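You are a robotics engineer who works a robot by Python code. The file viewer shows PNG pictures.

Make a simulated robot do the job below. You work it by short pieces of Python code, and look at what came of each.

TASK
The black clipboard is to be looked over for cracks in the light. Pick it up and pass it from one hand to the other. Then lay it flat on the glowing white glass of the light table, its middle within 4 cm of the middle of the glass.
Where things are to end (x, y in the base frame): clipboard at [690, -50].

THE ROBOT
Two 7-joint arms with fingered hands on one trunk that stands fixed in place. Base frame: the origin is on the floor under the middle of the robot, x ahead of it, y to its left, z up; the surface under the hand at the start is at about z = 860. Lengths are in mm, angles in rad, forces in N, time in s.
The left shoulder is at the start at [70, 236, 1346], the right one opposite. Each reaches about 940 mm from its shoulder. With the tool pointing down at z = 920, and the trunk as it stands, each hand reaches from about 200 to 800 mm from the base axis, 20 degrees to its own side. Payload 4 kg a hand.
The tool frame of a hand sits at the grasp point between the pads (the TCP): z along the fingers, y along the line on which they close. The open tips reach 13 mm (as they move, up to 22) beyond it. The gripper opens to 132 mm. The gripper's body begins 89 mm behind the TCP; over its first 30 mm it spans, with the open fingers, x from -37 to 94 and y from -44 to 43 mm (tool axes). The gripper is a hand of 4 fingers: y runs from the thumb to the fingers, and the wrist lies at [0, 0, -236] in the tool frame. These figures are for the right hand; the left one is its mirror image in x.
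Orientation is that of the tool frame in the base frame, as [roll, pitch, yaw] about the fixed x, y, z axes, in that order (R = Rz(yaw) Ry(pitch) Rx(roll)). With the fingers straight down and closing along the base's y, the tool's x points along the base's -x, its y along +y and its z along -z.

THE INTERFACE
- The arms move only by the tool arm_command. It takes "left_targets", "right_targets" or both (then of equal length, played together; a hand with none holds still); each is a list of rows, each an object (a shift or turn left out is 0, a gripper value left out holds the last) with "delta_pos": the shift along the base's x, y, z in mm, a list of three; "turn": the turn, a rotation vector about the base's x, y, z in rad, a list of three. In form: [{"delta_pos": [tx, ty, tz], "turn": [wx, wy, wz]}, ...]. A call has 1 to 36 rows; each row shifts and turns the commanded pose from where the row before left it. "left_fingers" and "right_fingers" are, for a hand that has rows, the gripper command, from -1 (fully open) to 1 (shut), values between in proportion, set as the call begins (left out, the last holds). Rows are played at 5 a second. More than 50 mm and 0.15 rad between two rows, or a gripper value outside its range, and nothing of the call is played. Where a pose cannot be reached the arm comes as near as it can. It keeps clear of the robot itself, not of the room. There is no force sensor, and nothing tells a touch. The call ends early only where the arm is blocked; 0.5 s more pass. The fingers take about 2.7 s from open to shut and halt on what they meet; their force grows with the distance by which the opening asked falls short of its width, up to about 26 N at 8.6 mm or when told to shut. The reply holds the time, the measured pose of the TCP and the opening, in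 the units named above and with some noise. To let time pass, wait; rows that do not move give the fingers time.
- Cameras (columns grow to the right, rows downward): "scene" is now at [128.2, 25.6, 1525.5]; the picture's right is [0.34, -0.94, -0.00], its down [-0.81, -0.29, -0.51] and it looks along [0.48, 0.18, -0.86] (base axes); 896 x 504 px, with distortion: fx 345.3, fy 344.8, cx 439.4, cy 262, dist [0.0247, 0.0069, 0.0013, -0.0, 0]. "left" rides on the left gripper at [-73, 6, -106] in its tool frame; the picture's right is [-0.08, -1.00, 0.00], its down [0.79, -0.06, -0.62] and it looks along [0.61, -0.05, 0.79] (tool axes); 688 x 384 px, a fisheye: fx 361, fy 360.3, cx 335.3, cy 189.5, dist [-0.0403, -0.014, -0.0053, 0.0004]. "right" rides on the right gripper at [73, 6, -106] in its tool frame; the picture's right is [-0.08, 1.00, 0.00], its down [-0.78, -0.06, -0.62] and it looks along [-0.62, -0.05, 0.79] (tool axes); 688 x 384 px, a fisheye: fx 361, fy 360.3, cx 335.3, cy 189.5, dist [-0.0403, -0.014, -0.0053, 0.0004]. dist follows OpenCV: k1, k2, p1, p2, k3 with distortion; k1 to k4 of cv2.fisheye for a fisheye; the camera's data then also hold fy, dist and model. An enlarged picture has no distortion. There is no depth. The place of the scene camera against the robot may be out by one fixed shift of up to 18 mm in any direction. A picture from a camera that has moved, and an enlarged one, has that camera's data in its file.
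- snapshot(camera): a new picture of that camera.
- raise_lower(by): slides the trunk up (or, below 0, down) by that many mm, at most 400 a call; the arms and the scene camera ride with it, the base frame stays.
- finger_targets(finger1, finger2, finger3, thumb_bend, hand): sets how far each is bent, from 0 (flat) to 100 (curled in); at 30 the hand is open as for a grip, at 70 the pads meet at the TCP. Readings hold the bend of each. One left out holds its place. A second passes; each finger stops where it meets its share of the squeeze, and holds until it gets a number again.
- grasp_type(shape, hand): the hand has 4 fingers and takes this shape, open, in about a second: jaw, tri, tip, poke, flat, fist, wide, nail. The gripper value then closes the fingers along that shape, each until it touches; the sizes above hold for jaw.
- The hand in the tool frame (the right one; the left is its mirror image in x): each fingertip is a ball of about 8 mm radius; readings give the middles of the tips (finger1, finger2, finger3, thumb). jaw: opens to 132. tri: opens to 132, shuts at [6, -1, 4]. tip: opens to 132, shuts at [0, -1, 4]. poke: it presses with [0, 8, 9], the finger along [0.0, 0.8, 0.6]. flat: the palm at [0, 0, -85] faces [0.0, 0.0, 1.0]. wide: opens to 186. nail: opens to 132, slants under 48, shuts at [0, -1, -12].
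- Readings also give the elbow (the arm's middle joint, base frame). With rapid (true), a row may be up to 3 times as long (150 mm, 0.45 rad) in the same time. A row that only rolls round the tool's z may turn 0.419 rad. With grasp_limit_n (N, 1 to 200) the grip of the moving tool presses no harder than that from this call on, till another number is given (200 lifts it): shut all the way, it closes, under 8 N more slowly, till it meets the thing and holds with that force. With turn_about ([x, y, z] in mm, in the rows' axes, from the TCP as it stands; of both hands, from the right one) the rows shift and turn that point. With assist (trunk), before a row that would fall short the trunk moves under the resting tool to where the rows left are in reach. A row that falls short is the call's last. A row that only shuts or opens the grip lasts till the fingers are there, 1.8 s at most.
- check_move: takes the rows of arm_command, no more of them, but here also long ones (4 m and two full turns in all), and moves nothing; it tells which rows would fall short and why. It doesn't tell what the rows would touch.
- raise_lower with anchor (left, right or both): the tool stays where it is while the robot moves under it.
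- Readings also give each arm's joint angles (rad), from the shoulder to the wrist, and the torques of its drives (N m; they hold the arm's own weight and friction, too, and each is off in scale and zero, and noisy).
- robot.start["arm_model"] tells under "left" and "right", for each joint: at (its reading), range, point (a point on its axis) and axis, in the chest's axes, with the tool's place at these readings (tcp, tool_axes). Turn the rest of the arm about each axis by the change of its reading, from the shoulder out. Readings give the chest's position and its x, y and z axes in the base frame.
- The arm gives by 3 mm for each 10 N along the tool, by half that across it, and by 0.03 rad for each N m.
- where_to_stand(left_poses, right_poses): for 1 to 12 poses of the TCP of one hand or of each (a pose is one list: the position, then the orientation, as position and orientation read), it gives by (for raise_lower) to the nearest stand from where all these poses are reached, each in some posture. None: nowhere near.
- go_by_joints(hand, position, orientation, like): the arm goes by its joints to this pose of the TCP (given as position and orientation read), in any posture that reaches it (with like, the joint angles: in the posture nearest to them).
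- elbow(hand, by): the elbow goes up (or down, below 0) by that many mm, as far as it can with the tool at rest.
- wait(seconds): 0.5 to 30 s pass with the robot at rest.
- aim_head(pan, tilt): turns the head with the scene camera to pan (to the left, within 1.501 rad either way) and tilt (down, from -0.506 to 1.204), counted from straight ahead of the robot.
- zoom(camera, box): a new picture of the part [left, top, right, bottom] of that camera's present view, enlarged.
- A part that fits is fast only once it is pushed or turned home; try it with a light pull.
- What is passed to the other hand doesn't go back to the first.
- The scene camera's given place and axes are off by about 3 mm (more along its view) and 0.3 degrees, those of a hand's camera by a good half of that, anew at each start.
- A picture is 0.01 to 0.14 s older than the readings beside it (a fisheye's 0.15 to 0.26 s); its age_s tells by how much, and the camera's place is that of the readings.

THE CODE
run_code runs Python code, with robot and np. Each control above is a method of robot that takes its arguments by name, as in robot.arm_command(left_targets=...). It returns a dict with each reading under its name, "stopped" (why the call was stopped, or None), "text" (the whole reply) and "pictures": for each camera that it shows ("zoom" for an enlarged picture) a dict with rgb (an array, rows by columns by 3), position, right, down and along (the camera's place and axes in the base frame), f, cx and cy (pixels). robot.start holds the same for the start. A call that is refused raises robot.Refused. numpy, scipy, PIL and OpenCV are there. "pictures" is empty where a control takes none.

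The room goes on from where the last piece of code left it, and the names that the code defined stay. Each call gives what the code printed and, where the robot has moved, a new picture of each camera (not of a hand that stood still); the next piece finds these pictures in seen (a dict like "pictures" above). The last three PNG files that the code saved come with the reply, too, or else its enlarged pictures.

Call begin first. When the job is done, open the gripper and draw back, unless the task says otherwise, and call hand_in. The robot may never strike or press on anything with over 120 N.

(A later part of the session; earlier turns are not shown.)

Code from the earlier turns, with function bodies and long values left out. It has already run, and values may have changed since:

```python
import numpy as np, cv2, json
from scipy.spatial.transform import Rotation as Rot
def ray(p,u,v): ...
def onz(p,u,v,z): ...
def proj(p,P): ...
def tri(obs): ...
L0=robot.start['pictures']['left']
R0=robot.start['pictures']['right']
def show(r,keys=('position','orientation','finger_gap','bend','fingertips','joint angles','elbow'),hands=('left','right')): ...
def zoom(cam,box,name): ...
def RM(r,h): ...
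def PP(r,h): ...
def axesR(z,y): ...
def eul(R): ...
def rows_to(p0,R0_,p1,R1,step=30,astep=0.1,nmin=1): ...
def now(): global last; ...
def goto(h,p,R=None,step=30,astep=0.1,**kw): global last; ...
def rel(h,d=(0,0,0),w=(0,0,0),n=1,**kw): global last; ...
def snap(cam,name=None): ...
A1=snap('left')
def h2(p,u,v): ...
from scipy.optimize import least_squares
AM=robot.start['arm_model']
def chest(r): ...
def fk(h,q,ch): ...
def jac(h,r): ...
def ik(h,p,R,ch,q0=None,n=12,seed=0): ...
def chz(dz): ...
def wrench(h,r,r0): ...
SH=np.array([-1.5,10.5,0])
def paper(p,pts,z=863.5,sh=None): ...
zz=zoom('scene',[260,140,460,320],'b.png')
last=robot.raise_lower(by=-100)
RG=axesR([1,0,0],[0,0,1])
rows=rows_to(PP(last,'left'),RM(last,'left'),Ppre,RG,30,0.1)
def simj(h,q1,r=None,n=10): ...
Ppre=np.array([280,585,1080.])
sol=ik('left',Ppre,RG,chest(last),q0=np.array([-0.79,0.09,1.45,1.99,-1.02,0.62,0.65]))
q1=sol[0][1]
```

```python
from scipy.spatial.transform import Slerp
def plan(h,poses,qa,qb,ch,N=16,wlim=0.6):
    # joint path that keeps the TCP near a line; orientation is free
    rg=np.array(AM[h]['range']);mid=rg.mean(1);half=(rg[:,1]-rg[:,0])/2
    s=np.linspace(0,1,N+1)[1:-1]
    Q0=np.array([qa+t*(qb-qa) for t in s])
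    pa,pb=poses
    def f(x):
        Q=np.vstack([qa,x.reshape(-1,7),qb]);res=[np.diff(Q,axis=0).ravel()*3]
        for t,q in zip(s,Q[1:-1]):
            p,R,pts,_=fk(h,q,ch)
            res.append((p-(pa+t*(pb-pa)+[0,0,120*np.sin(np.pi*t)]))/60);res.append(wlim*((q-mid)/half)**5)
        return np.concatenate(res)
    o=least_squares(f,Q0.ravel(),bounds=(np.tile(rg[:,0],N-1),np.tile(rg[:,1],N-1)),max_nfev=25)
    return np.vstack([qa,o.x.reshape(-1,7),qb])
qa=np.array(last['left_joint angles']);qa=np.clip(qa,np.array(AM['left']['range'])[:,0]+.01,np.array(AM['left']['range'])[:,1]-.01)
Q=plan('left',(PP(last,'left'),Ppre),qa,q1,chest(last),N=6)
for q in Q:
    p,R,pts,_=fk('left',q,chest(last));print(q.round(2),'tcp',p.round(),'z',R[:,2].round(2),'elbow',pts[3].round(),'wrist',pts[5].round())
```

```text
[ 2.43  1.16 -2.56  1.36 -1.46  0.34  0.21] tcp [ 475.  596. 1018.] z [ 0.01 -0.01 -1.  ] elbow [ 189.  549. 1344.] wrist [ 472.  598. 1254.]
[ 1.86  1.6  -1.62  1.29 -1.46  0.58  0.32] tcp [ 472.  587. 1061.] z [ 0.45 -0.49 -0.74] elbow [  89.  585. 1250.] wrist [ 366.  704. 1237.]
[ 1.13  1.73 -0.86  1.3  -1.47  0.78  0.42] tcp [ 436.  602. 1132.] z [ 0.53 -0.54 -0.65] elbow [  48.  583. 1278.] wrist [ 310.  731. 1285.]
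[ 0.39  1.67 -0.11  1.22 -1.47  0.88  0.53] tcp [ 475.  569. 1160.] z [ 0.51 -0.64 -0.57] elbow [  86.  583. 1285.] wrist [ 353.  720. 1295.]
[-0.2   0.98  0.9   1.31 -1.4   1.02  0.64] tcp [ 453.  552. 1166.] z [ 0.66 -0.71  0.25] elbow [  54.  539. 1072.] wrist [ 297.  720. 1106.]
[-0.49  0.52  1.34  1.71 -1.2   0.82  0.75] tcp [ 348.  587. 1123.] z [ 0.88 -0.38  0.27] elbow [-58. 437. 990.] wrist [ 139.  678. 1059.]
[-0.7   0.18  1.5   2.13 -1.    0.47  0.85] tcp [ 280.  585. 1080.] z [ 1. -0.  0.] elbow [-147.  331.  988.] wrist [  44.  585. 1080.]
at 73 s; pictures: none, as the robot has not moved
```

```python
def gj(h,q):
    global last
    p,R,_,_=fk(h,q,chest(last))
    last=robot.go_by_joints(hand=h,position=p.tolist(),orientation=eul(R),like=[float(x) for x in q])
    print(last['stopped'],PP(last,h),last[h+'_joint angles'],last[h+'_elbow'])
for q in Q[1:]:
    gj('left',q)
    if last['stopped']: break
```

```text
None [ 471.8  587.  1059.9] [2.169, 1.613, -1.904, 1.292, -1.484, 0.562, 0.311] [87.8, 583.0, 1247.1]
None [ 436.5  602.9 1131.8] [0.862, 1.838, -0.768, 1.381, -1.227, 0.922, 0.546] [29.9, 575.2, 1311.3]
None [ 474.2  568.5 1160.7] [0.483, 1.817, -0.422, 1.346, -1.122, 1.059, 0.733] [63.3, 577.7, 1323.4]
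Traceback (most recent call last):
  File "code24", line 8, in <module>
    gj('left',q)
    ~~^^^^^^^^^^
  File "code24", line 5, in gj
    last=robot.go_by_joints(hand=h,position=p.tolist(),orientation=eul(R),like=[float(x) for x in q])
Refused: it found no way there; nothing moved
at 80 s; pictures: scene, left
```

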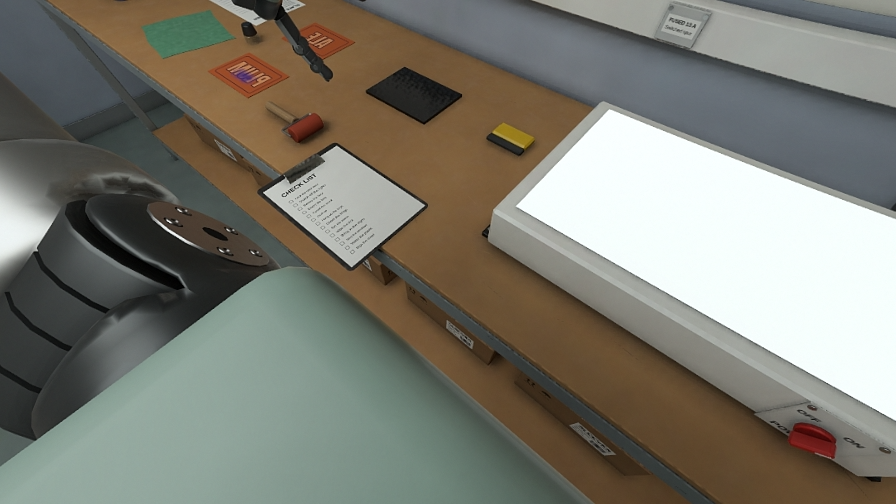

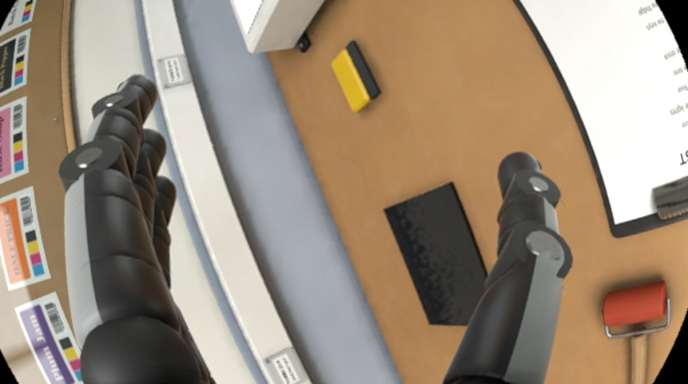

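```python
now()
rows=rows_to(PP(last,'left'),RM(last,'left'),Ppre,RG,30,0.1)
print(len(rows),robot.check_move(left_targets=rows+[{'delta_pos':[-70,0,0]},{'delta_pos':[0,0,-218]},{'delta_pos':[110,0,0]}])['text'])
simj('left',q1)
```

```text
11 left hand would fall short: row 13, 14 (row 13: joint 2, 3 at its end (1 is at the shoulder); short by 107.0 mm and 0.0 rad; another posture of the arm reaches the last pose; with assist the robot looks for a place from which the rows are in reach)
left fingertips at the last pose, as now bent (base frame): [[326.0, 562.0, 936.0], [326.0, 585.0, 936.0], [326.0, 608.0, 936.0], [326.0, 586.0, 787.0]]
0.0 tcp [ 469.  569. 1161.] z [ 0.51 -0.64 -0.57] elbow [  59.  578. 1322.] wrist [ 348.  721. 1296.]
0.1 tcp [ 505.  495. 1139.] z [ 0.45 -0.75 -0.49] elbow [  88.  584. 1276.] wrist [ 400.  672. 1254.]
0.2 tcp [ 524.  434. 1128.] z [ 0.41 -0.83 -0.38] elbow [ 105.  584. 1225.] wrist [ 427.  630. 1218.]
0.3 tcp [ 530.  391. 1126.] z [ 0.41 -0.88 -0.26] elbow [ 109.  576. 1171.] wrist [ 433.  598. 1187.]
0.4 tcp [ 527.  372. 1130.] z [ 0.45 -0.88 -0.13] elbow [  98.  560. 1118.] wrist [ 422.  581. 1160.]
0.5 tcp [ 518.  376. 1133.] z [ 0.53 -0.85 -0.01] elbow [  76.  538. 1070.] wrist [ 394.  577. 1136.]
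0.6 tcp [ 500.  401. 1132.] z [ 0.63 -0.77  0.08] elbow [  41.  509. 1029.] wrist [ 350.  583. 1113.]
0.7 tcp [ 469.  442. 1124.] z [ 0.76 -0.64  0.14] elbow [ -1. 473. 999.] wrist [ 290.  593. 1092.]
0.8 tcp [ 423.  492. 1110.] z [ 0.88 -0.46  0.14] elbow [-50. 431. 981.] wrist [ 216.  600. 1076.]
0.9 tcp [ 360.  542. 1093.] z [ 0.97 -0.24  0.09] elbow [-100.  384.  978.] wrist [ 131.  599. 1071.]
1.0 tcp [ 279.  586. 1081.] z [ 1. -0.  0.] elbow [-148.  331.  989.] wrist [  42.  586. 1080.]
at 81 s; pictures: scene
```

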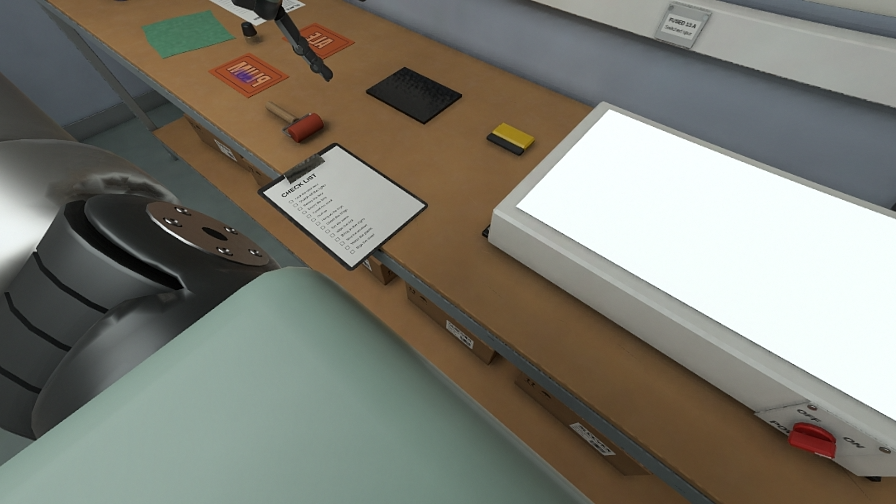

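```python
qa=np.array(last['left_joint angles'])
gj('left',qa+0.5*(q1-qa))
last=robot.go_by_joints(hand='left',position=Ppre.tolist(),orientation=eul(RG),like=[float(x) for x in q1])
show(last,hands=('left',))
print(robot.check_move(left_targets=[{'delta_pos':[-70,0,0]},{'delta_pos':[0,0,-218]},{'delta_pos':[110,0,0]}])['text'])
```

```text
None [ 517.6  377.  1133.8] [-0.613, 1.241, 0.639, 1.82, -0.433, 0.901, 1.082] [37.9, 569.8, 1155.7]
t 87.3 stopped None
  left position [278.8, 585.3, 1079.4]
  left orientation [1.574, 0.004, 1.568]
  left finger_gap 131.7
  left bend [30.0, 30.0, 30.0, 30.0]
  left fingertips [[-22.7, 74.0, 4.9], [-0.4, 73.6, 5.3], [22.7, 73.5, 4.8], [0.0, -74.5, 4.1]]
  left joint angles [-1.138, 0.253, 1.251, 2.159, -0.401, 0.571, 1.021]
  left elbow [-225.7, 348.3, 1100.8]
every row is in reach
left fingertips at the last pose, as now bent (base frame): [[325.0, 562.0, 936.0], [325.0, 585.0, 936.0], [325.0, 608.0, 936.0], [324.0, 585.0, 787.0]]
at 87 s; pictures: scene, left
```

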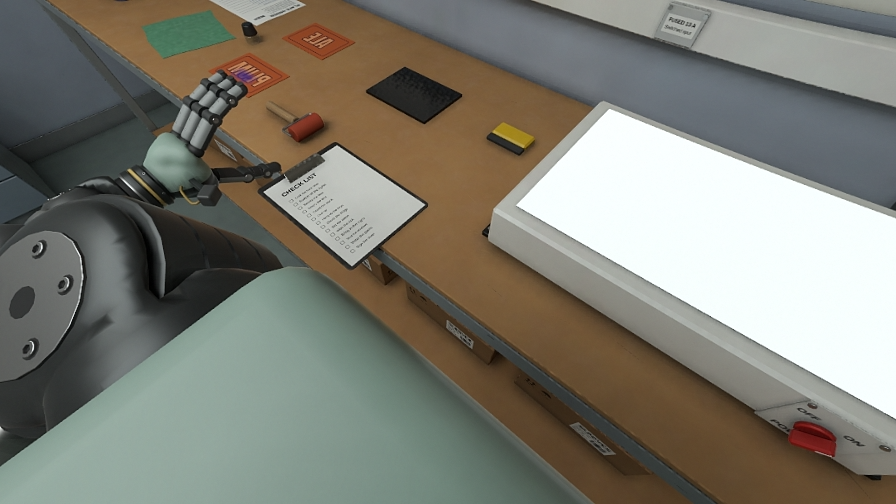

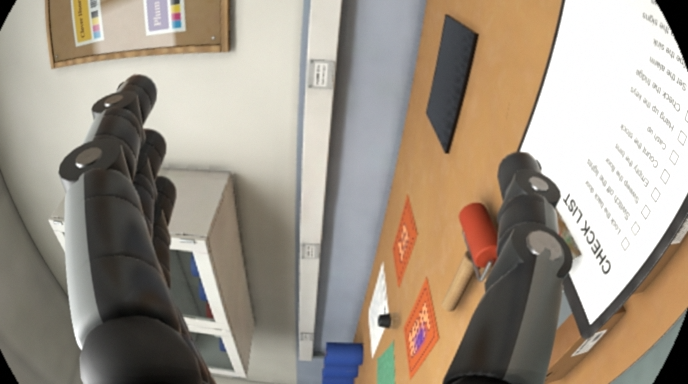

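```python
RG=Rot.from_rotvec([0,0,-0.017]).as_matrix()@axesR([1,0,0],[0,0,1])
goto('left',[210,584,1060],RG)
goto('left',[215,584,862],RG,left_fingers=0.4)
now();show(last,hands=('left',))
zz=zoom('scene',[200,120,460,300],'b.png')
```

```text
t 90.8 stopped None
  left position [219.2, 582.5, 859.3]
  left orientation [1.572, 0.001, 1.551]
  left finger_gap 40.2
  left bend [58.0, 59.0, 59.0, 57.0]
  left fingertips [[-22.9, 26.7, 6.1], [-0.7, 27.7, 5.1], [23.2, 27.5, 4.4], [0.0, -31.2, 3.8]]
  left joint angles [-0.866, 0.195, 1.033, 1.56, -0.845, 0.855, 0.267]
  left elbow [-175.1, 330.0, 1017.6]
at 91 s; pictures: scene, left, b.png
```

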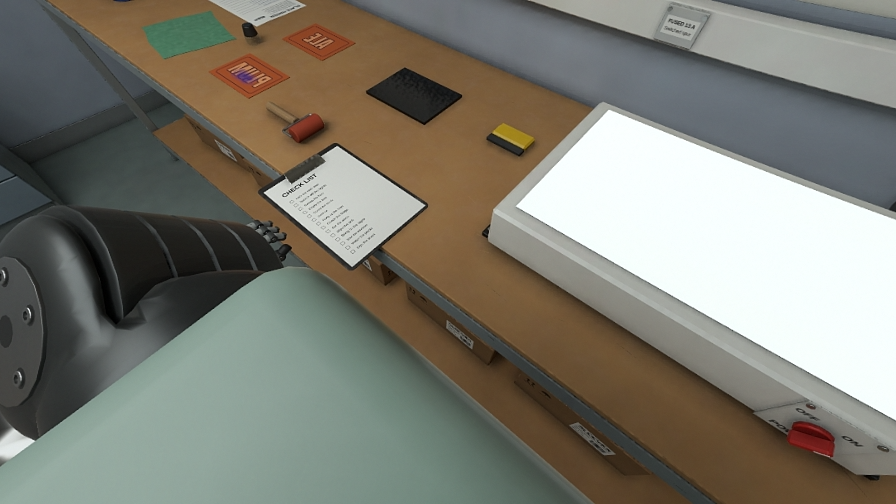

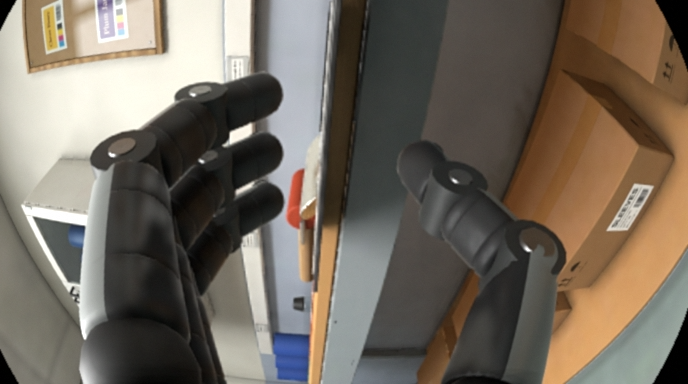

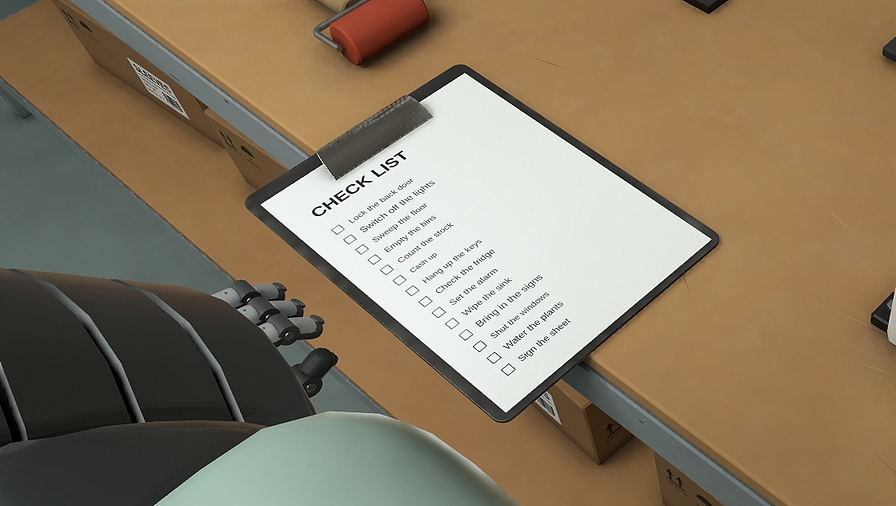

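```python
goto('left',[250,584,862.5],RG,step=15)
now();print(PP(last,'left'))
goto('left',[316,583,862.5],RG,step=12)
now();show(last,hands=('left',))
zz=zoom('scene',[220,130,440,280],'b.png')
```

```text
[247.5 584.7 863.1]
t 94.4 stopped None
  left position [315.7, 584.4, 864.0]
  left orientation [1.565, -0.003, 1.551]
  left finger_gap 39.2
  left bend [58.0, 58.0, 58.0, 58.0]
  left fingertips [[-22.9, 28.4, 4.4], [0.1, 28.2, 4.3], [23.2, 27.5, 4.4], [0.8, -29.1, 4.2]]
  left joint angles [-0.688, 0.236, 0.99, 1.611, -0.798, 0.649, 0.321]
  left elbow [-126.7, 342.2, 978.6]
at 94 s; pictures: scene, left, b.png
```

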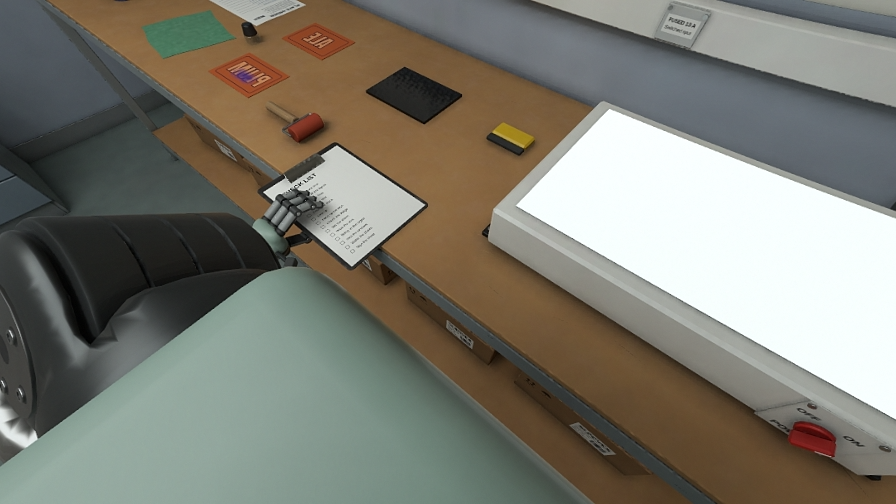

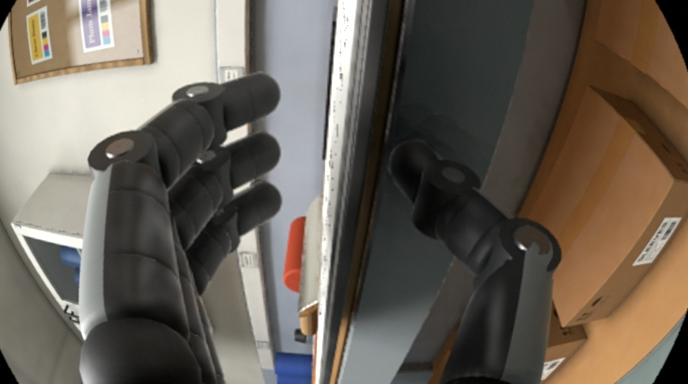

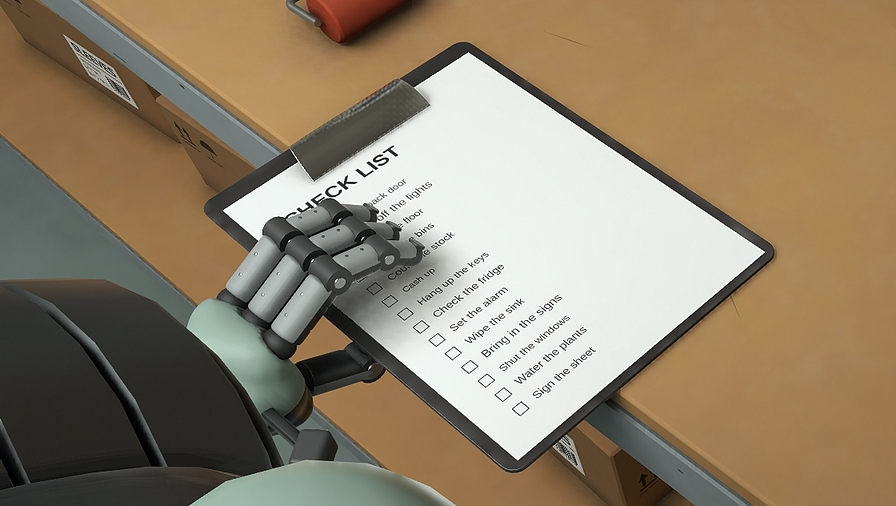

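```python
rel('left',[4,0,-0.5])
ref=last
last=robot.arm_command(left_targets=[{}]*2,left_fingers=0.8);now()
show(last,hands=('left',),keys=('position','finger_gap','bend','fingertips'))
last=robot.arm_command(left_targets=[{}]*2,left_fingers=1);last=robot.wait(seconds=1.0)
show(last,hands=('left',),keys=('position','finger_gap','bend','fingertips'));print(wrench('left',last,ref))
zz=zoom('scene',[220,130,440,280],'b.png')
```

```text
t 97.1 stopped None
  left position [318.7, 585.2, 862.1]
  left finger_gap 13.3
  left bend [67.0, 66.0, 66.0, 66.0]
  left fingertips [[-23.4, 13.5, 4.9], [-0.2, 14.6, 5.2], [23.2, 13.6, 5.1], [-0.2, -16.9, 4.2]]
t 99.4 stopped None
  left position [318.8, 585.2, 862.0]
  left finger_gap 0.6
  left bend [70.0, 71.0, 70.0, 70.0]
  left fingertips [[-23.7, 7.8, 5.2], [-0.2, 6.6, 4.9], [23.0, 7.2, 5.4], [-0.2, -9.8, 2.5]]
[ 0.91  -0.575 -0.354]
at 99 s; pictures: scene, left, b.png
```

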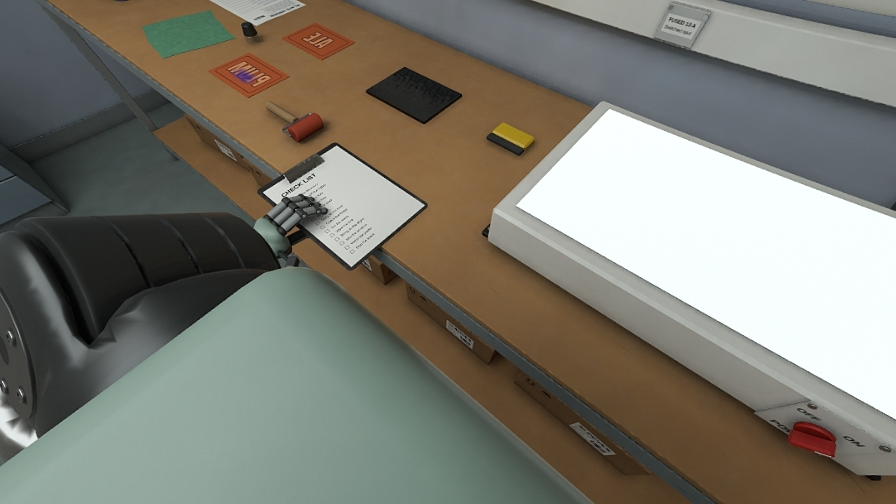

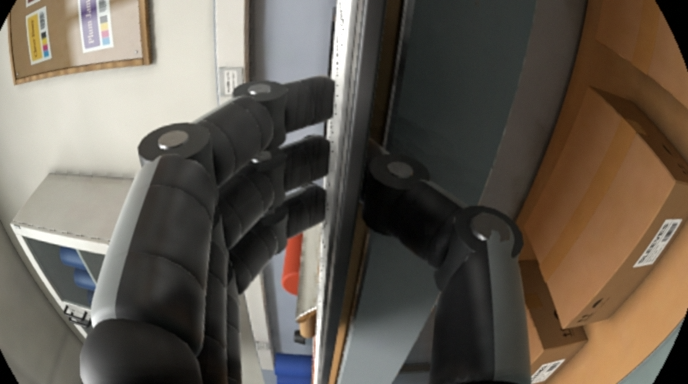

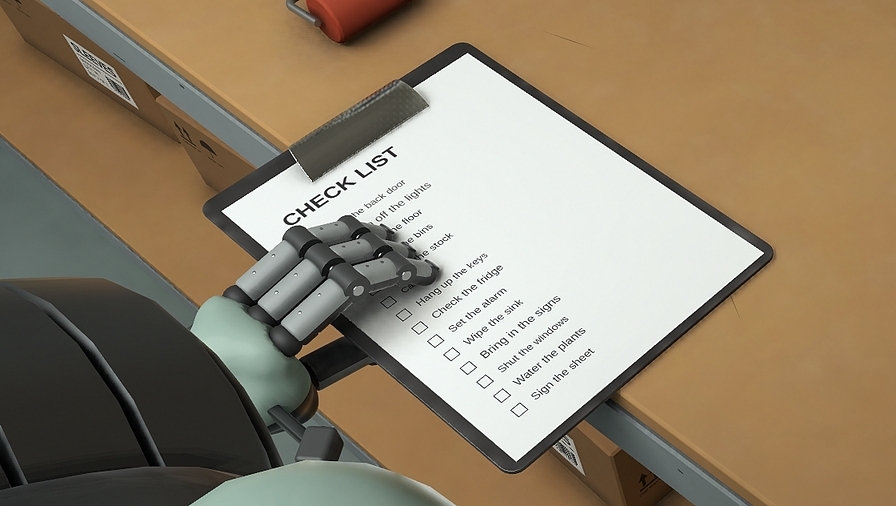

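```python
rel('left',[0,0,30],n=6);now()
show(last,hands=('left',),keys=('position','finger_gap','bend','fingertips'));print(wrench('left',last,ref))
zz=zoom('scene',[220,110,440,280],'b.png')
```

```text
t 101.5 stopped None
  left position [318.2, 583.8, 890.1]
  left finger_gap 0.8
  left bend [70.0, 70.0, 70.0, 70.0]
  left fingertips [[-23.7, 7.8, 5.2], [-0.2, 6.6, 4.9], [23.0, 7.2, 5.4], [0.3, -8.5, 3.6]]
[-0.083 -0.14  -2.091]
at 102 s; pictures: scene, left, b.png
```

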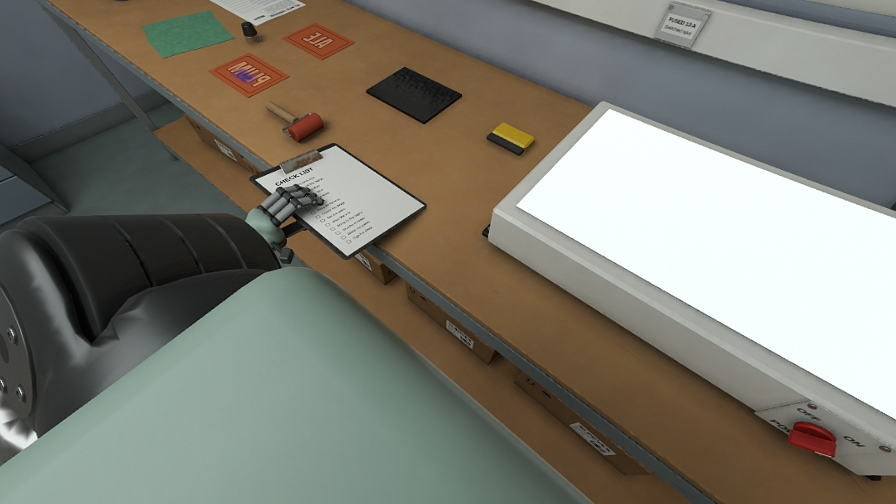

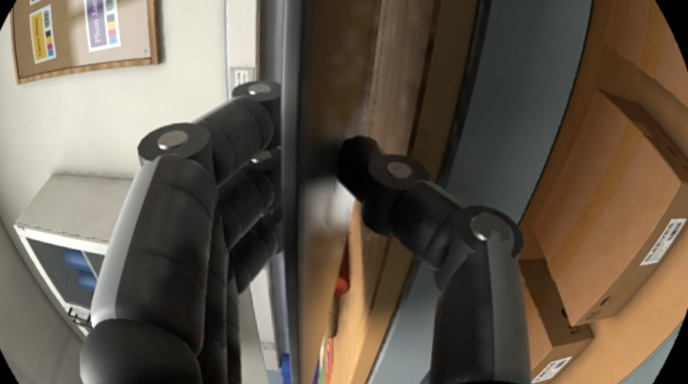

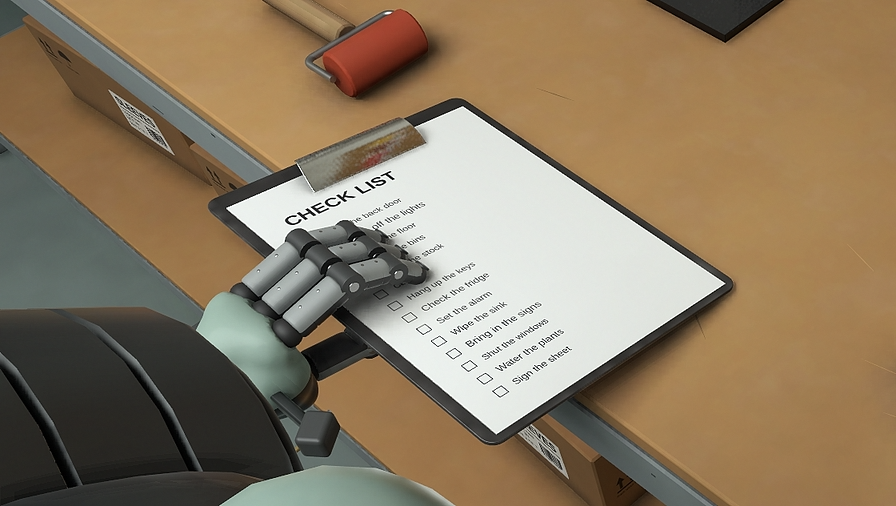

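```python
# board frame: x across (left to right as read), y along toward the clip, z up from the paper; origin at the paper's middle
PAP=np.array([[-105,148.5,0],[105,148.5,0],[105,-148.5,0],[-105,-148.5,0]])
def pnp(p,pts,R0_=np.eye(3),c0=(400,560,900),sh=None,idx=(0,1,2,3)):
    sh=SH if sh is None else sh
    pts=np.array(pts,float)
    def f(x):
        R=Rot.from_rotvec(x[3:]).as_matrix()@R0_
        return (proj(p,PAP[list(idx)]@R.T+x[:3]-sh)-pts).ravel()
    o=least_squares(f,np.r_[c0,0,0,0],x_scale=[100]*3+[1]*3)
    R=Rot.from_rotvec(o.x[3:]).as_matrix()@R0_
    print('centre',o.x[:3].round(1),'rpy deg',np.degrees(eul(R)).round(1),'res',np.abs(o.fun).max().round(1),'corner z',(PAP@R.T+o.x[:3])[:,2].round(1))
    return o.x[:3],R
pnp(zz,[(226,207),(463,107),(725,284),(495,434)])
rel('left',[0,0,60],n=10);now()
show(last,hands=('left',),keys=('position','finger_gap','bend','fingertips'));print(wrench('left',last,ref))
zz=zoom('scene',[220,110,440,280],'b.png')
```

```text
centre [378.8 565.2 880.4] rpy deg [-0.1 10.  -1.4] res 0.3 corner z [898.4 861.9 862.5 898.9]
t 104.4 stopped None
  left position [320.4, 584.3, 951.5]
  left finger_gap 0.4
  left bend [70.0, 70.0, 70.0, 70.0]
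  left fingertips [[-22.4, 8.1, 5.5], [0.1, 8.5, 5.0], [23.5, 7.5, 4.8], [-0.1, -7.5, 2.5]]
[ 0.7   -1.131 -2.108]
at 104 s; pictures: scene, left, b.png
```

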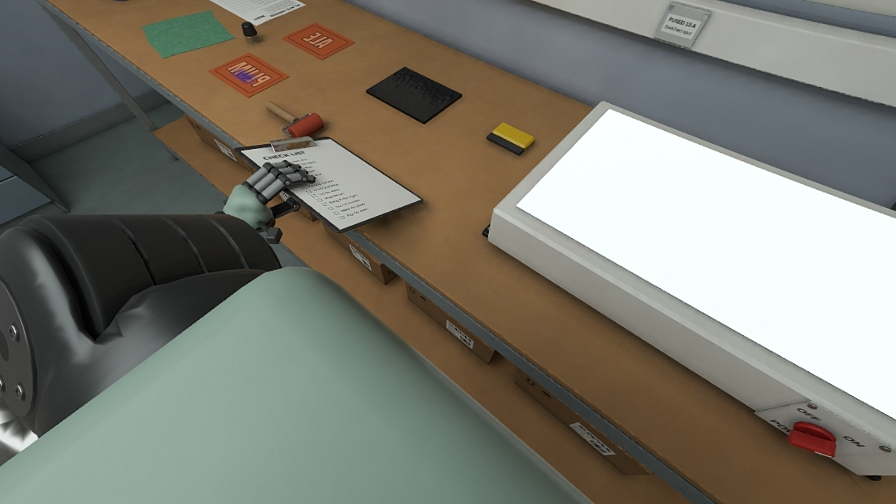

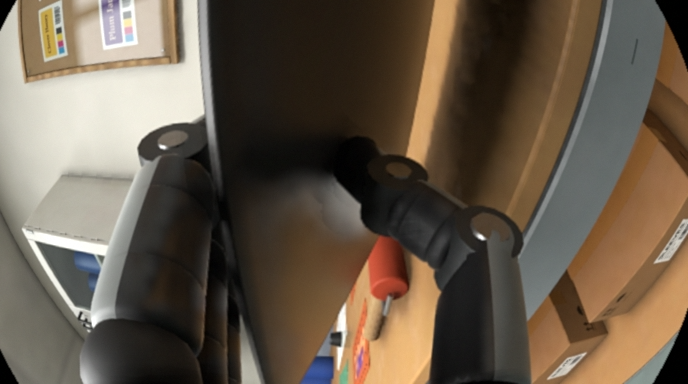

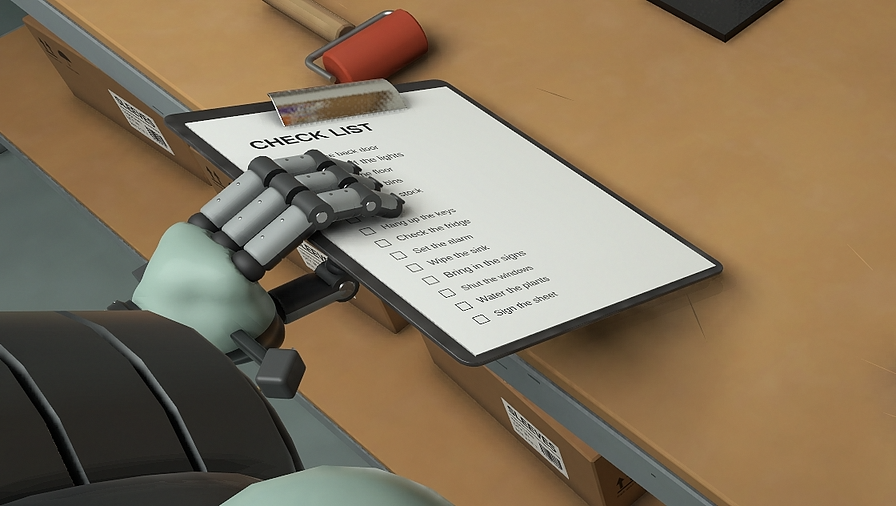

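```python
c,Rb=pnp(zz,[(184,123),(445,86),(715,265),(476,355)])
def inhand(h,c,Rb,r=None):
    r=r or last;R=RM(r,h);p=PP(r,h)
    print(h,'pinch in board frame',(Rb.T@(p+R@[0,-1,4]-c)).round(1),'tool z in board',(Rb.T@R[:,2]).round(3),'tool y in board',(Rb.T@R[:,1]).round(3))
    return R.T@(c-p),R.T@Rb
inhand('left',c,Rb)
last=robot.wait(seconds=4)
show(last,hands=('left',),keys=('position','finger_gap','bend','fingertips'))
zz=zoom('scene',[220,110,440,280],'b.png')
```

```text
centre [378.1 566.6 928.3] rpy deg [ 0.  23.4 -1. ] res 0.1 corner z [970.  886.6 886.5 969.9]
left pinch in board frame [-58.4  16.7  -1. ] tool z in board [ 0.919 -0.003  0.395] tool y in board [-0.395 -0.003  0.919]
t 108.4 stopped None
  left position [320.5, 584.3, 951.5]
  left finger_gap 0.4
  left bend [70.0, 70.0, 70.0, 70.0]
  left fingertips [[-22.4, 8.1, 5.5], [0.1, 8.5, 5.0], [22.9, 7.2, 5.1], [-0.1, -7.5, 2.5]]
at 108 s; pictures: scene, b.png
```

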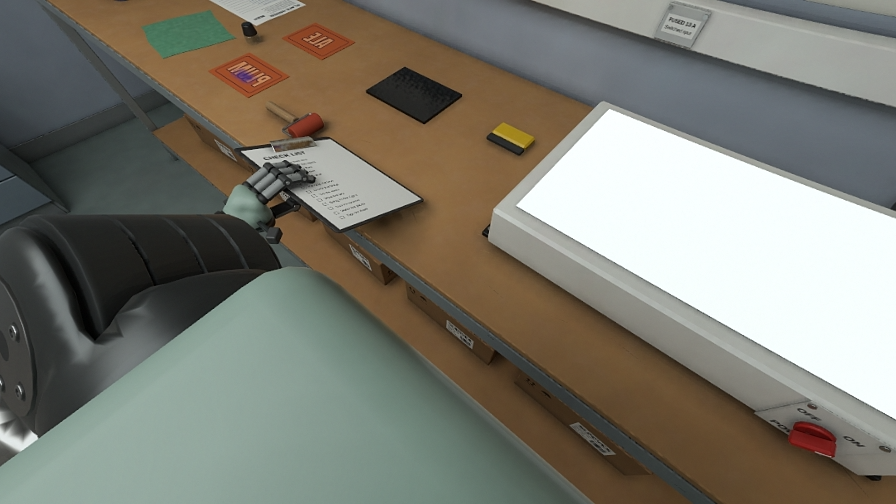

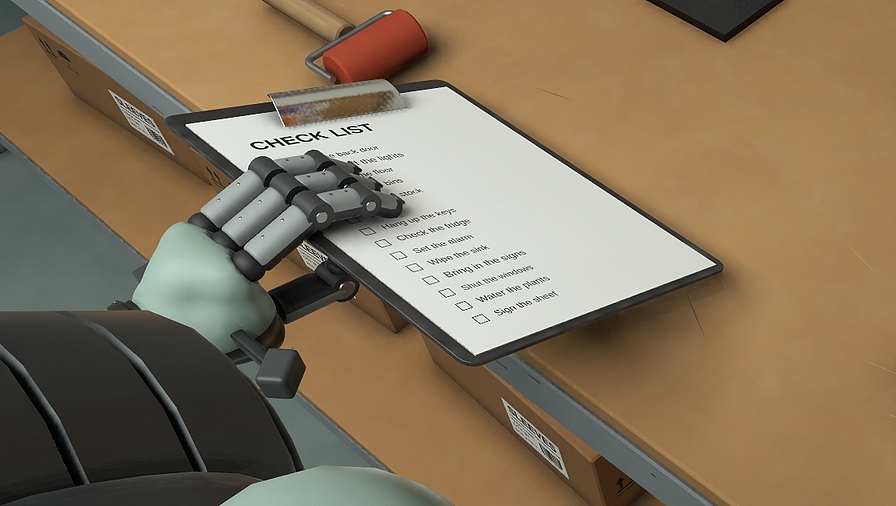

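```python
cL,RL=inhand('left',c,Rb)     # board in the left tool frame
def hand_for(cb,Rb_,cl,Rl):
    R=Rb_@Rl.T
    return np.array(cb,float)-R@cl,R
def Rz(a): return Rot.from_rotvec([0,0,a]).as_matrix()
P,R=hand_for([460,540,1030],np.eye(3),cL,RL)
rows=rows_to(PP(last,'left'),RM(last,'left'),P,R,12,0.04)
print(robot.check_move(left_targets=rows)['text'])
goto('left',P,R,step=12,astep=0.04)
last=robot.raise_lower(by=100)
show(last,keys=('position','orientation','finger_gap','joint angles','elbow'));print(last['chest position'])
```

```text
left pinch in board frame [-58.3  16.8  -1. ] tool z in board [ 0.919 -0.003  0.395] tool y in board [-0.395 -0.003  0.919]
every row is in reach
left fingertips at the last pose, as now bent (base frame): [[399.0, 534.0, 1038.0], [399.0, 557.0, 1038.0], [399.0, 580.0, 1037.0], [402.0, 557.0, 1022.0]]
t 112.8 stopped None
  left position [398.0, 556.9, 1128.3]
  left orientation [1.161, -0.003, 1.574]
  left finger_gap 0.7
  left joint angles [-0.433, 0.124, 1.037, 1.88, -0.698, 0.616, 0.478]
  left elbow [-61.5, 304.4, 1026.3]
  right position [515.3, -327.2, 1209.8]
  right orientation [-3.14, -0.002, 3.142]
  right finger_gap 131.8
  right joint angles [-0.532, 2.492, 0.545, 1.808, -1.145, 0.679, 0.888]
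  right elbow [238.7, -431.1, 1579.1]
[1.8, 1.0, 1344.6]
at 113 s; pictures: scene, right, left
```

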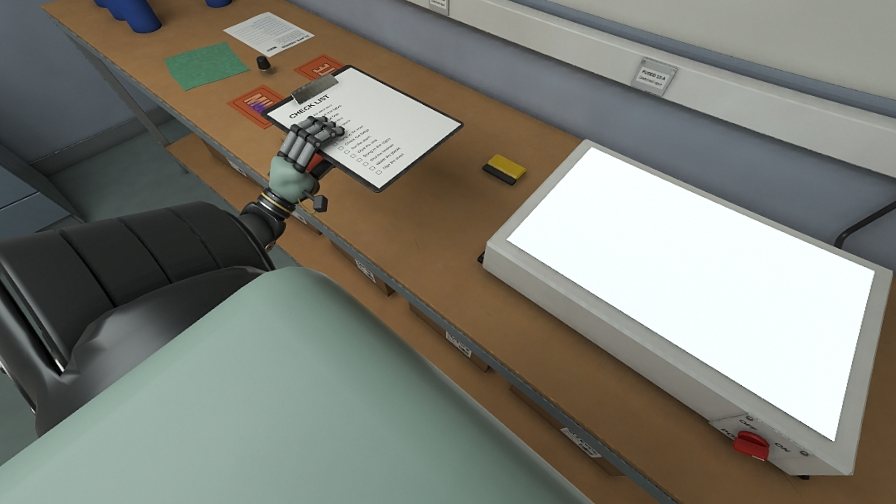

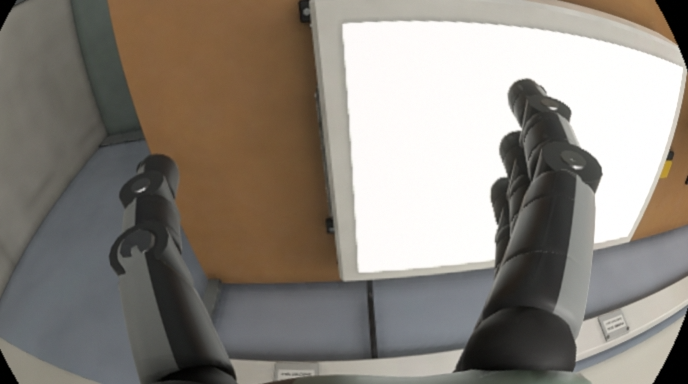

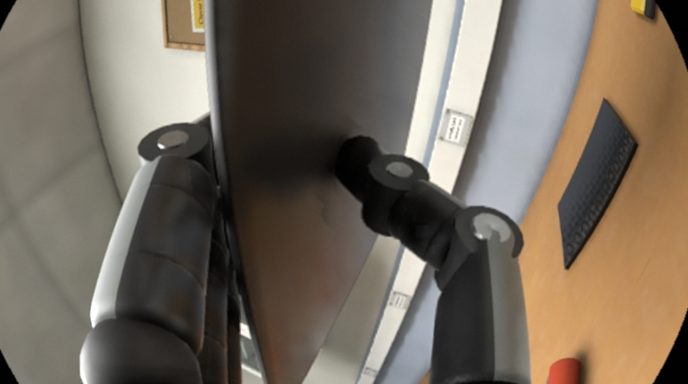

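```python
pr=math_p=np.radians(24)
def RR(pitch,yaw):   # hand pointing along yaw, tipped up by pitch, fingers on top
    return Rz(yaw)@axesR([np.cos(pitch),0,np.sin(pitch)],[0,0,1])
Pw=np.array([500,-260,1210.]);Rw=RR(pr,np.pi/2)
sol=ik('right',Pw,Rw,chest(last),n=6)
for o in sol: print(round(o[0],2),o[1].round(2),o[2].round())
qw=sol[0][1]
simj('right',qw)
last=robot.aim_head(pan=0.0,tilt=0.9)
g1=zoom('scene',[200,130,720,420],'a.png')
g2=zoom('right',[270,0,430,120],'b.png')
```

```text
0.59 [ 0.33  1.07 -0.49  1.55 -0.2   1.42  1.17] [ 152. -531. 1183.]
0.0 tcp [ 510. -325. 1212.] z [ 0. -0. -1.] elbow [ 235. -431. 1579.] wrist [ 510. -325. 1448.]
0.1 tcp [ 510. -349. 1219.] z [ 0.04  0.19 -0.98] elbow [ 201. -472. 1562.] wrist [ 500. -394. 1450.]
0.2 tcp [ 508. -366. 1223.] z [ 0.1   0.38 -0.92] elbow [ 170. -507. 1536.] wrist [ 485. -456. 1440.]
0.3 tcp [ 506. -378. 1224.] z [ 0.16  0.55 -0.82] elbow [ 142. -536. 1502.] wrist [ 468. -508. 1417.]
0.4 tcp [ 505. -384. 1222.] z [ 0.22  0.7  -0.68] elbow [ 120. -559. 1461.] wrist [ 454. -549. 1383.]
0.5 tcp [ 503. -382. 1219.] z [ 0.25  0.82 -0.51] elbow [ 105. -574. 1414.] wrist [ 444. -576. 1340.]
0.6 tcp [ 502. -373. 1215.] z [ 0.26  0.91 -0.32] elbow [  98. -581. 1365.] wrist [ 440. -588. 1291.]
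0.7 tcp [ 502. -356. 1211.] z [ 0.24  0.96 -0.12] elbow [ 100. -580. 1315.] wrist [ 445. -583. 1240.]
0.8 tcp [ 503. -331. 1208.] z [0.19 0.98 0.07] elbow [ 110. -571. 1267.] wrist [ 457. -563. 1191.]
0.9 tcp [ 502. -299. 1207.] z [0.11 0.96 0.25] elbow [ 128. -554. 1222.] wrist [ 476. -526. 1148.]
1.0 tcp [ 500. -260. 1210.] z [-0.    0.91  0.41] elbow [ 152. -531. 1183.] wrist [ 500. -476. 1114.]
at 114 s; pictures: scene, a.png, b.png
```

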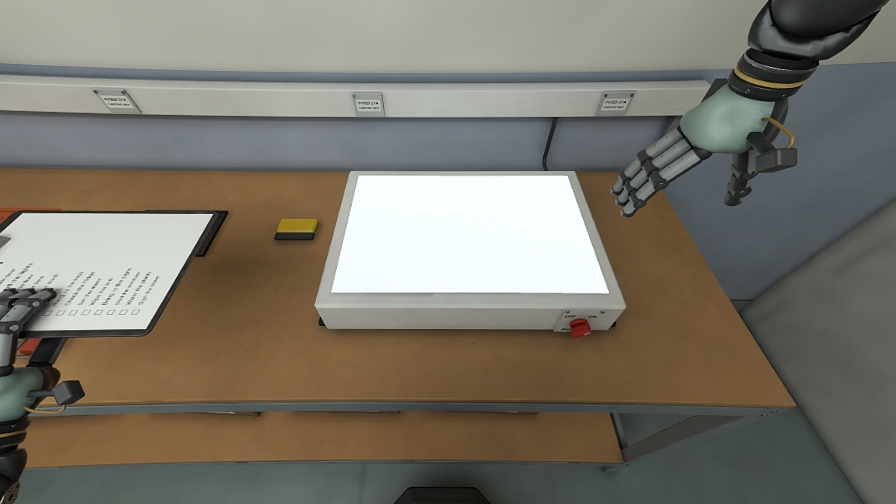

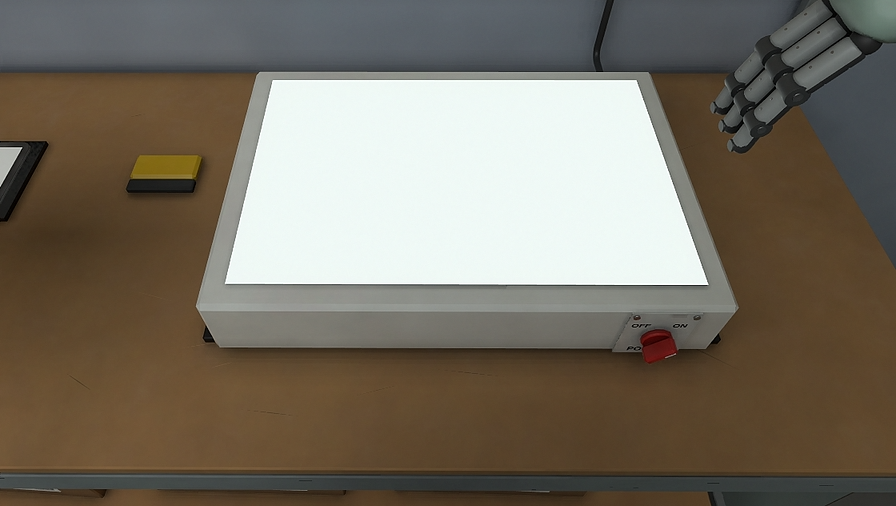

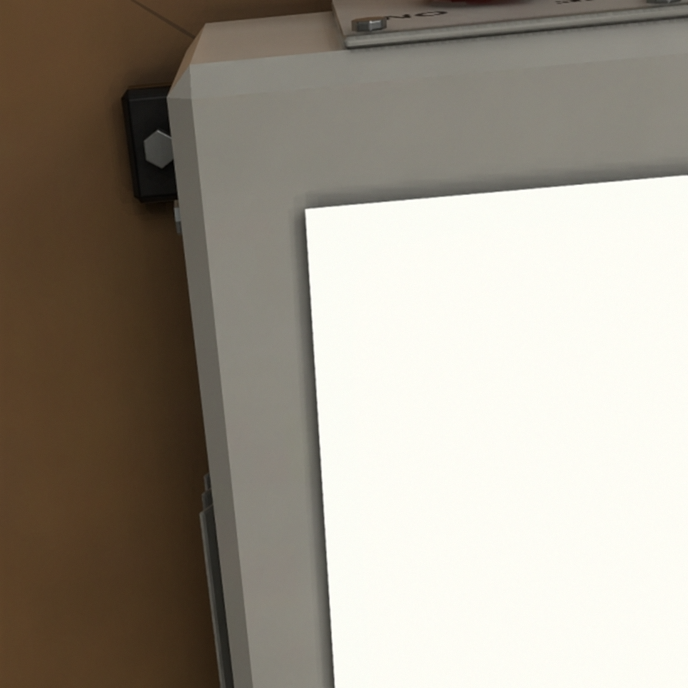

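```python
def shf(p): q=dict(p);q['position']=np.array(p['position'])+SH;return q
print('glass FR',tri([(shf(g1),708,285),(g2,305,209)]),tri([(shf(g1),708,285),(g2,305,209),(L0,672,150.5)]))
print('glass FL',tri([(shf(g1),225,284),h2(L0,551,166),h2(A1,1245,308)]))
print('glass BR',tri([(shf(g1),637,80),(R0,359,272)]))
print('box FR lower chamfer corner',tri([(shf(g1),734,313),(g2,191,65)]))
for z in (965,970,975):
    print(z,[ (onz(g1,u,v,z)+SH).round(1)[:2].tolist() for u,v in ((225,284),(708,285),(637,80),(272,80),(460,304),(460,311))])
last=robot.go_by_joints(hand='right',position=Pw.tolist(),orientation=eul(Rw),like=[float(x) for x in qw])
show(last,hands=('right',))
```

```text
glass FR (array([ 513.663, -320.155,  963.697]), [0.6, 0.6]) (array([ 512.093, -319.637,  972.056]), [4.5, 0.4, 4.2])
glass FL (array([510.686, 220.817, 973.083]), [2.8, 2.7, 2.7])
glass BR (array([ 870.628, -319.409,  972.421]), [1.2, 1.2])
box FR lower chamfer corner (array([ 483.662, -344.381,  952.648]), [0.4, 0.4])
965 [[512.7, 223.8], [512.2, -319.7], [878.3, -323.3], [877.3, 224.3], [487.0, -39.6], [478.1, -39.2]]
970 [[509.5, 221.9], [509.0, -316.8], [871.8, -320.3], [870.8, 222.5], [483.9, -39.1], [475.1, -38.7]]
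975 [[506.2, 220.1], [505.7, -313.9], [865.3, -317.4], [864.3, 220.6], [480.9, -38.7], [472.1, -38.3]]
Traceback (most recent call last):
  File "code35", line 9, in <module>
    last=robot.go_by_joints(hand='right',position=Pw.tolist(),orientation=eul(Rw),like=[float(x) for x in qw])
Refused: it found no way there; nothing moved
at 114 s; pictures: scene
```

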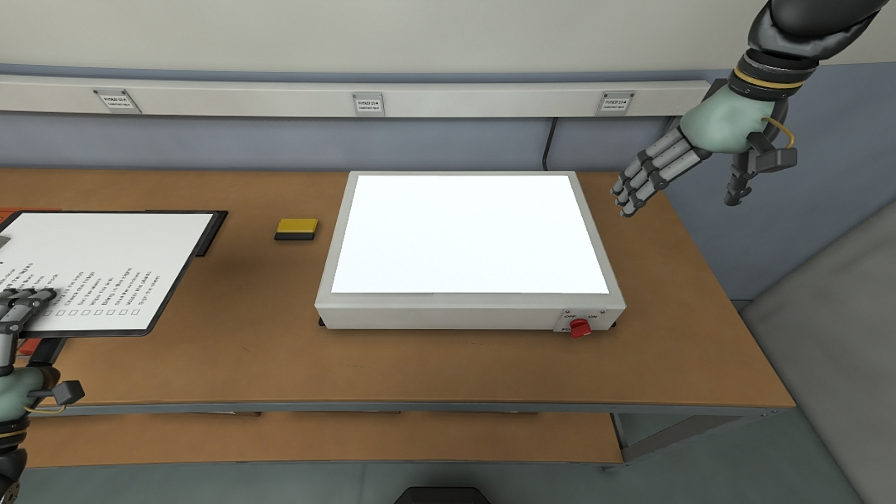

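```python
now()
rows=rows_to(PP(last,'right'),RM(last,'right'),Pw,Rw,30,0.1)
ck=robot.check_move(right_targets=rows+[{'delta_pos':[17,190,-10]}])
print(len(rows),ck['text'])
if ck['text'].startswith('every'):
    goto('right',Pw,Rw);now();show(last,hands=('right',))
```

```text
20 right hand would fall short: row 16, 17, 18, 19, 20, 21 (row 16: joint 1 at its end (1 is at the shoulder); short by 3.0 mm and 0.087 rad; another posture of the arm reaches the last pose; with assist the robot looks for a place from which the rows are in reach)
right fingertips at the last pose, as now bent (base frame): [[492.0, -96.0, 1271.0], [515.0, -96.0, 1271.0], [538.0, -96.0, 1271.0], [515.0, -37.0, 1134.0]]
at 115 s; pictures: scene
```

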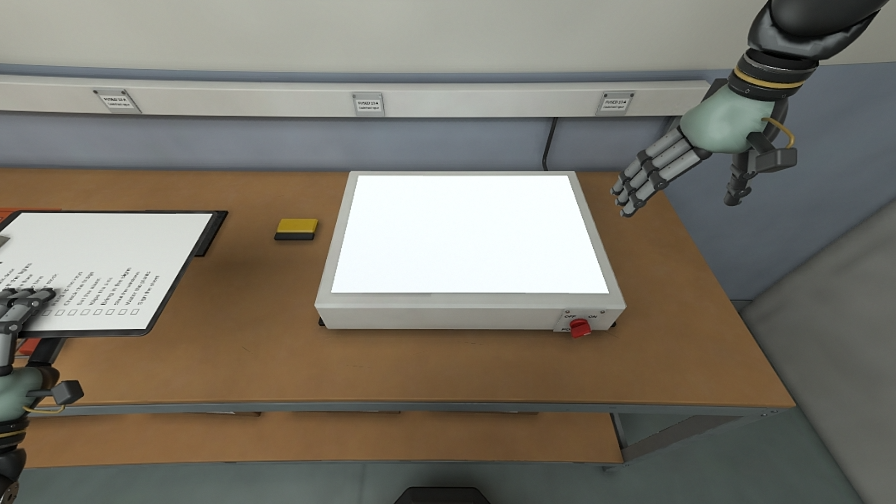

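```python
for s in (0.34,0.5,1.0):
    qa=np.array(last['right_joint angles'])
    try: gj('right',qa+s*(qw-qa))
    except robot.Refused as e: print('refused',s,e)
show(last,hands=('right',))
```

```text
None [ 505.2 -381.1 1224. ] [-0.209, 1.986, 0.192, 1.744, -0.859, 0.913, 0.981] [128.7, -553.1, 1482.1]
None [ 501.5 -360.2 1214.9] [-0.106, 1.497, 0.072, 1.655, -0.632, 1.159, 1.031] [97.8, -580.3, 1315.0]
refused 1.0 it found no way there; nothing moved
t 118.8 stopped None
  right position [501.5, -360.2, 1214.9]
  right orientation [1.749, -0.102, 2.871]
  right finger_gap 131.8
  right bend [30.0, 30.0, 30.0, 30.0]
  right fingertips [[23.4, 73.5, 5.3], [-0.8, 74.2, 4.9], [-22.8, 74.0, 4.7], [0.2, -74.6, 4.1]]
  right joint angles [-0.106, 1.497, 0.072, 1.655, -0.632, 1.159, 1.031]
  right elbow [97.8, -580.3, 1315.0]
at 119 s; pictures: scene, right
```

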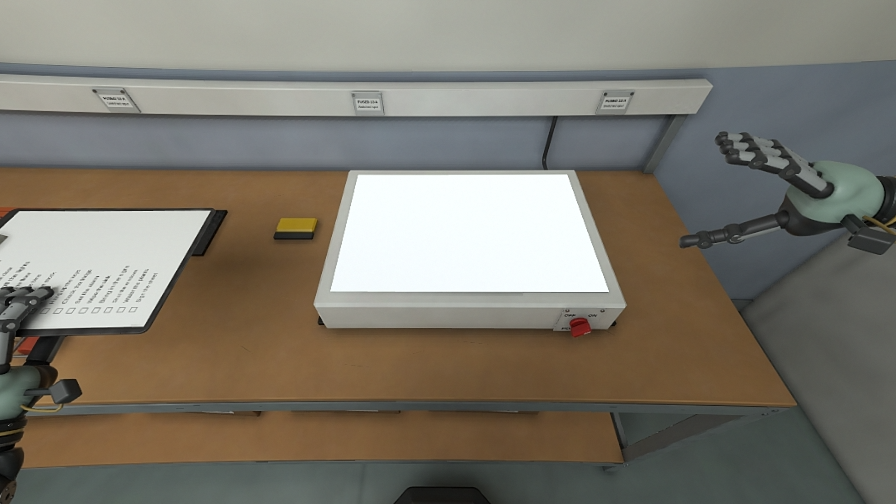

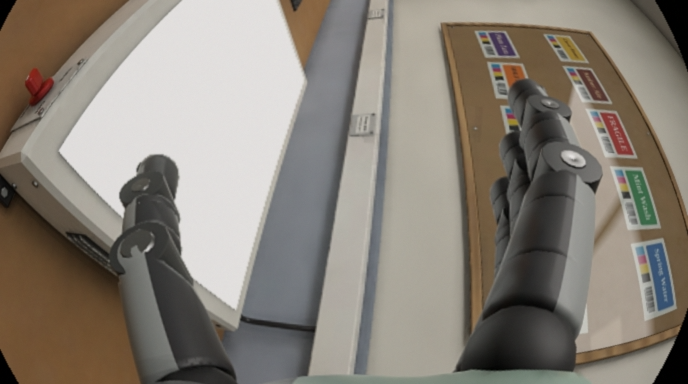

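```python
def chain(h,poses,r=None):
    r=r or last;p,R=PP(r,h),RM(r,h);rows=[]
    for P,Q_ in poses:
        P=np.array(P,float)
        rows.append({'delta_pos':(P-p).tolist(),'turn':Rot.from_matrix(Q_@R.T).as_rotvec().tolist()});p,R=P,Q_
    return rows
print(robot.check_move(right_targets=chain('right',[(Pw,Rw),([517,-75,1200],Rw),([500,-75,1150],RR(pr,np.pi/4)),([470,-50,1100],RR(pr,0)),([465,-50,972],RR(0,0)),([380,-50,972],RR(0,0))]))['text'])
CH=np.array([500,0,1200.]);RH=Rz(-np.pi/2)
Pm,Rm=hand_for([500,300,1200],Rz(-np.pi/4),cL,RL)
PH,RHl=hand_for(CH,RH,cL,RL)
print(PH,robot.check_move(left_targets=chain('left',[(Pm,Rm),(PH,RHl),(PH+[0,150,0],RHl)]))['text'])
```

```text
every row is in reach
right fingertips at the last pose, as now bent (base frame): [[386.0, -24.0, 1047.0], [386.0, -47.0, 1047.0], [386.0, -70.0, 1047.0], [384.0, -48.0, 898.0]]
[ 516.759   62.348 1198.337] every row is in reach
left fingertips at the last pose, as now bent (base frame): [[493.0, 211.0, 1207.0], [516.0, 211.0, 1207.0], [539.0, 211.0, 1207.0], [516.0, 207.0, 1192.0]]
at 119 s; pictures: scene
```

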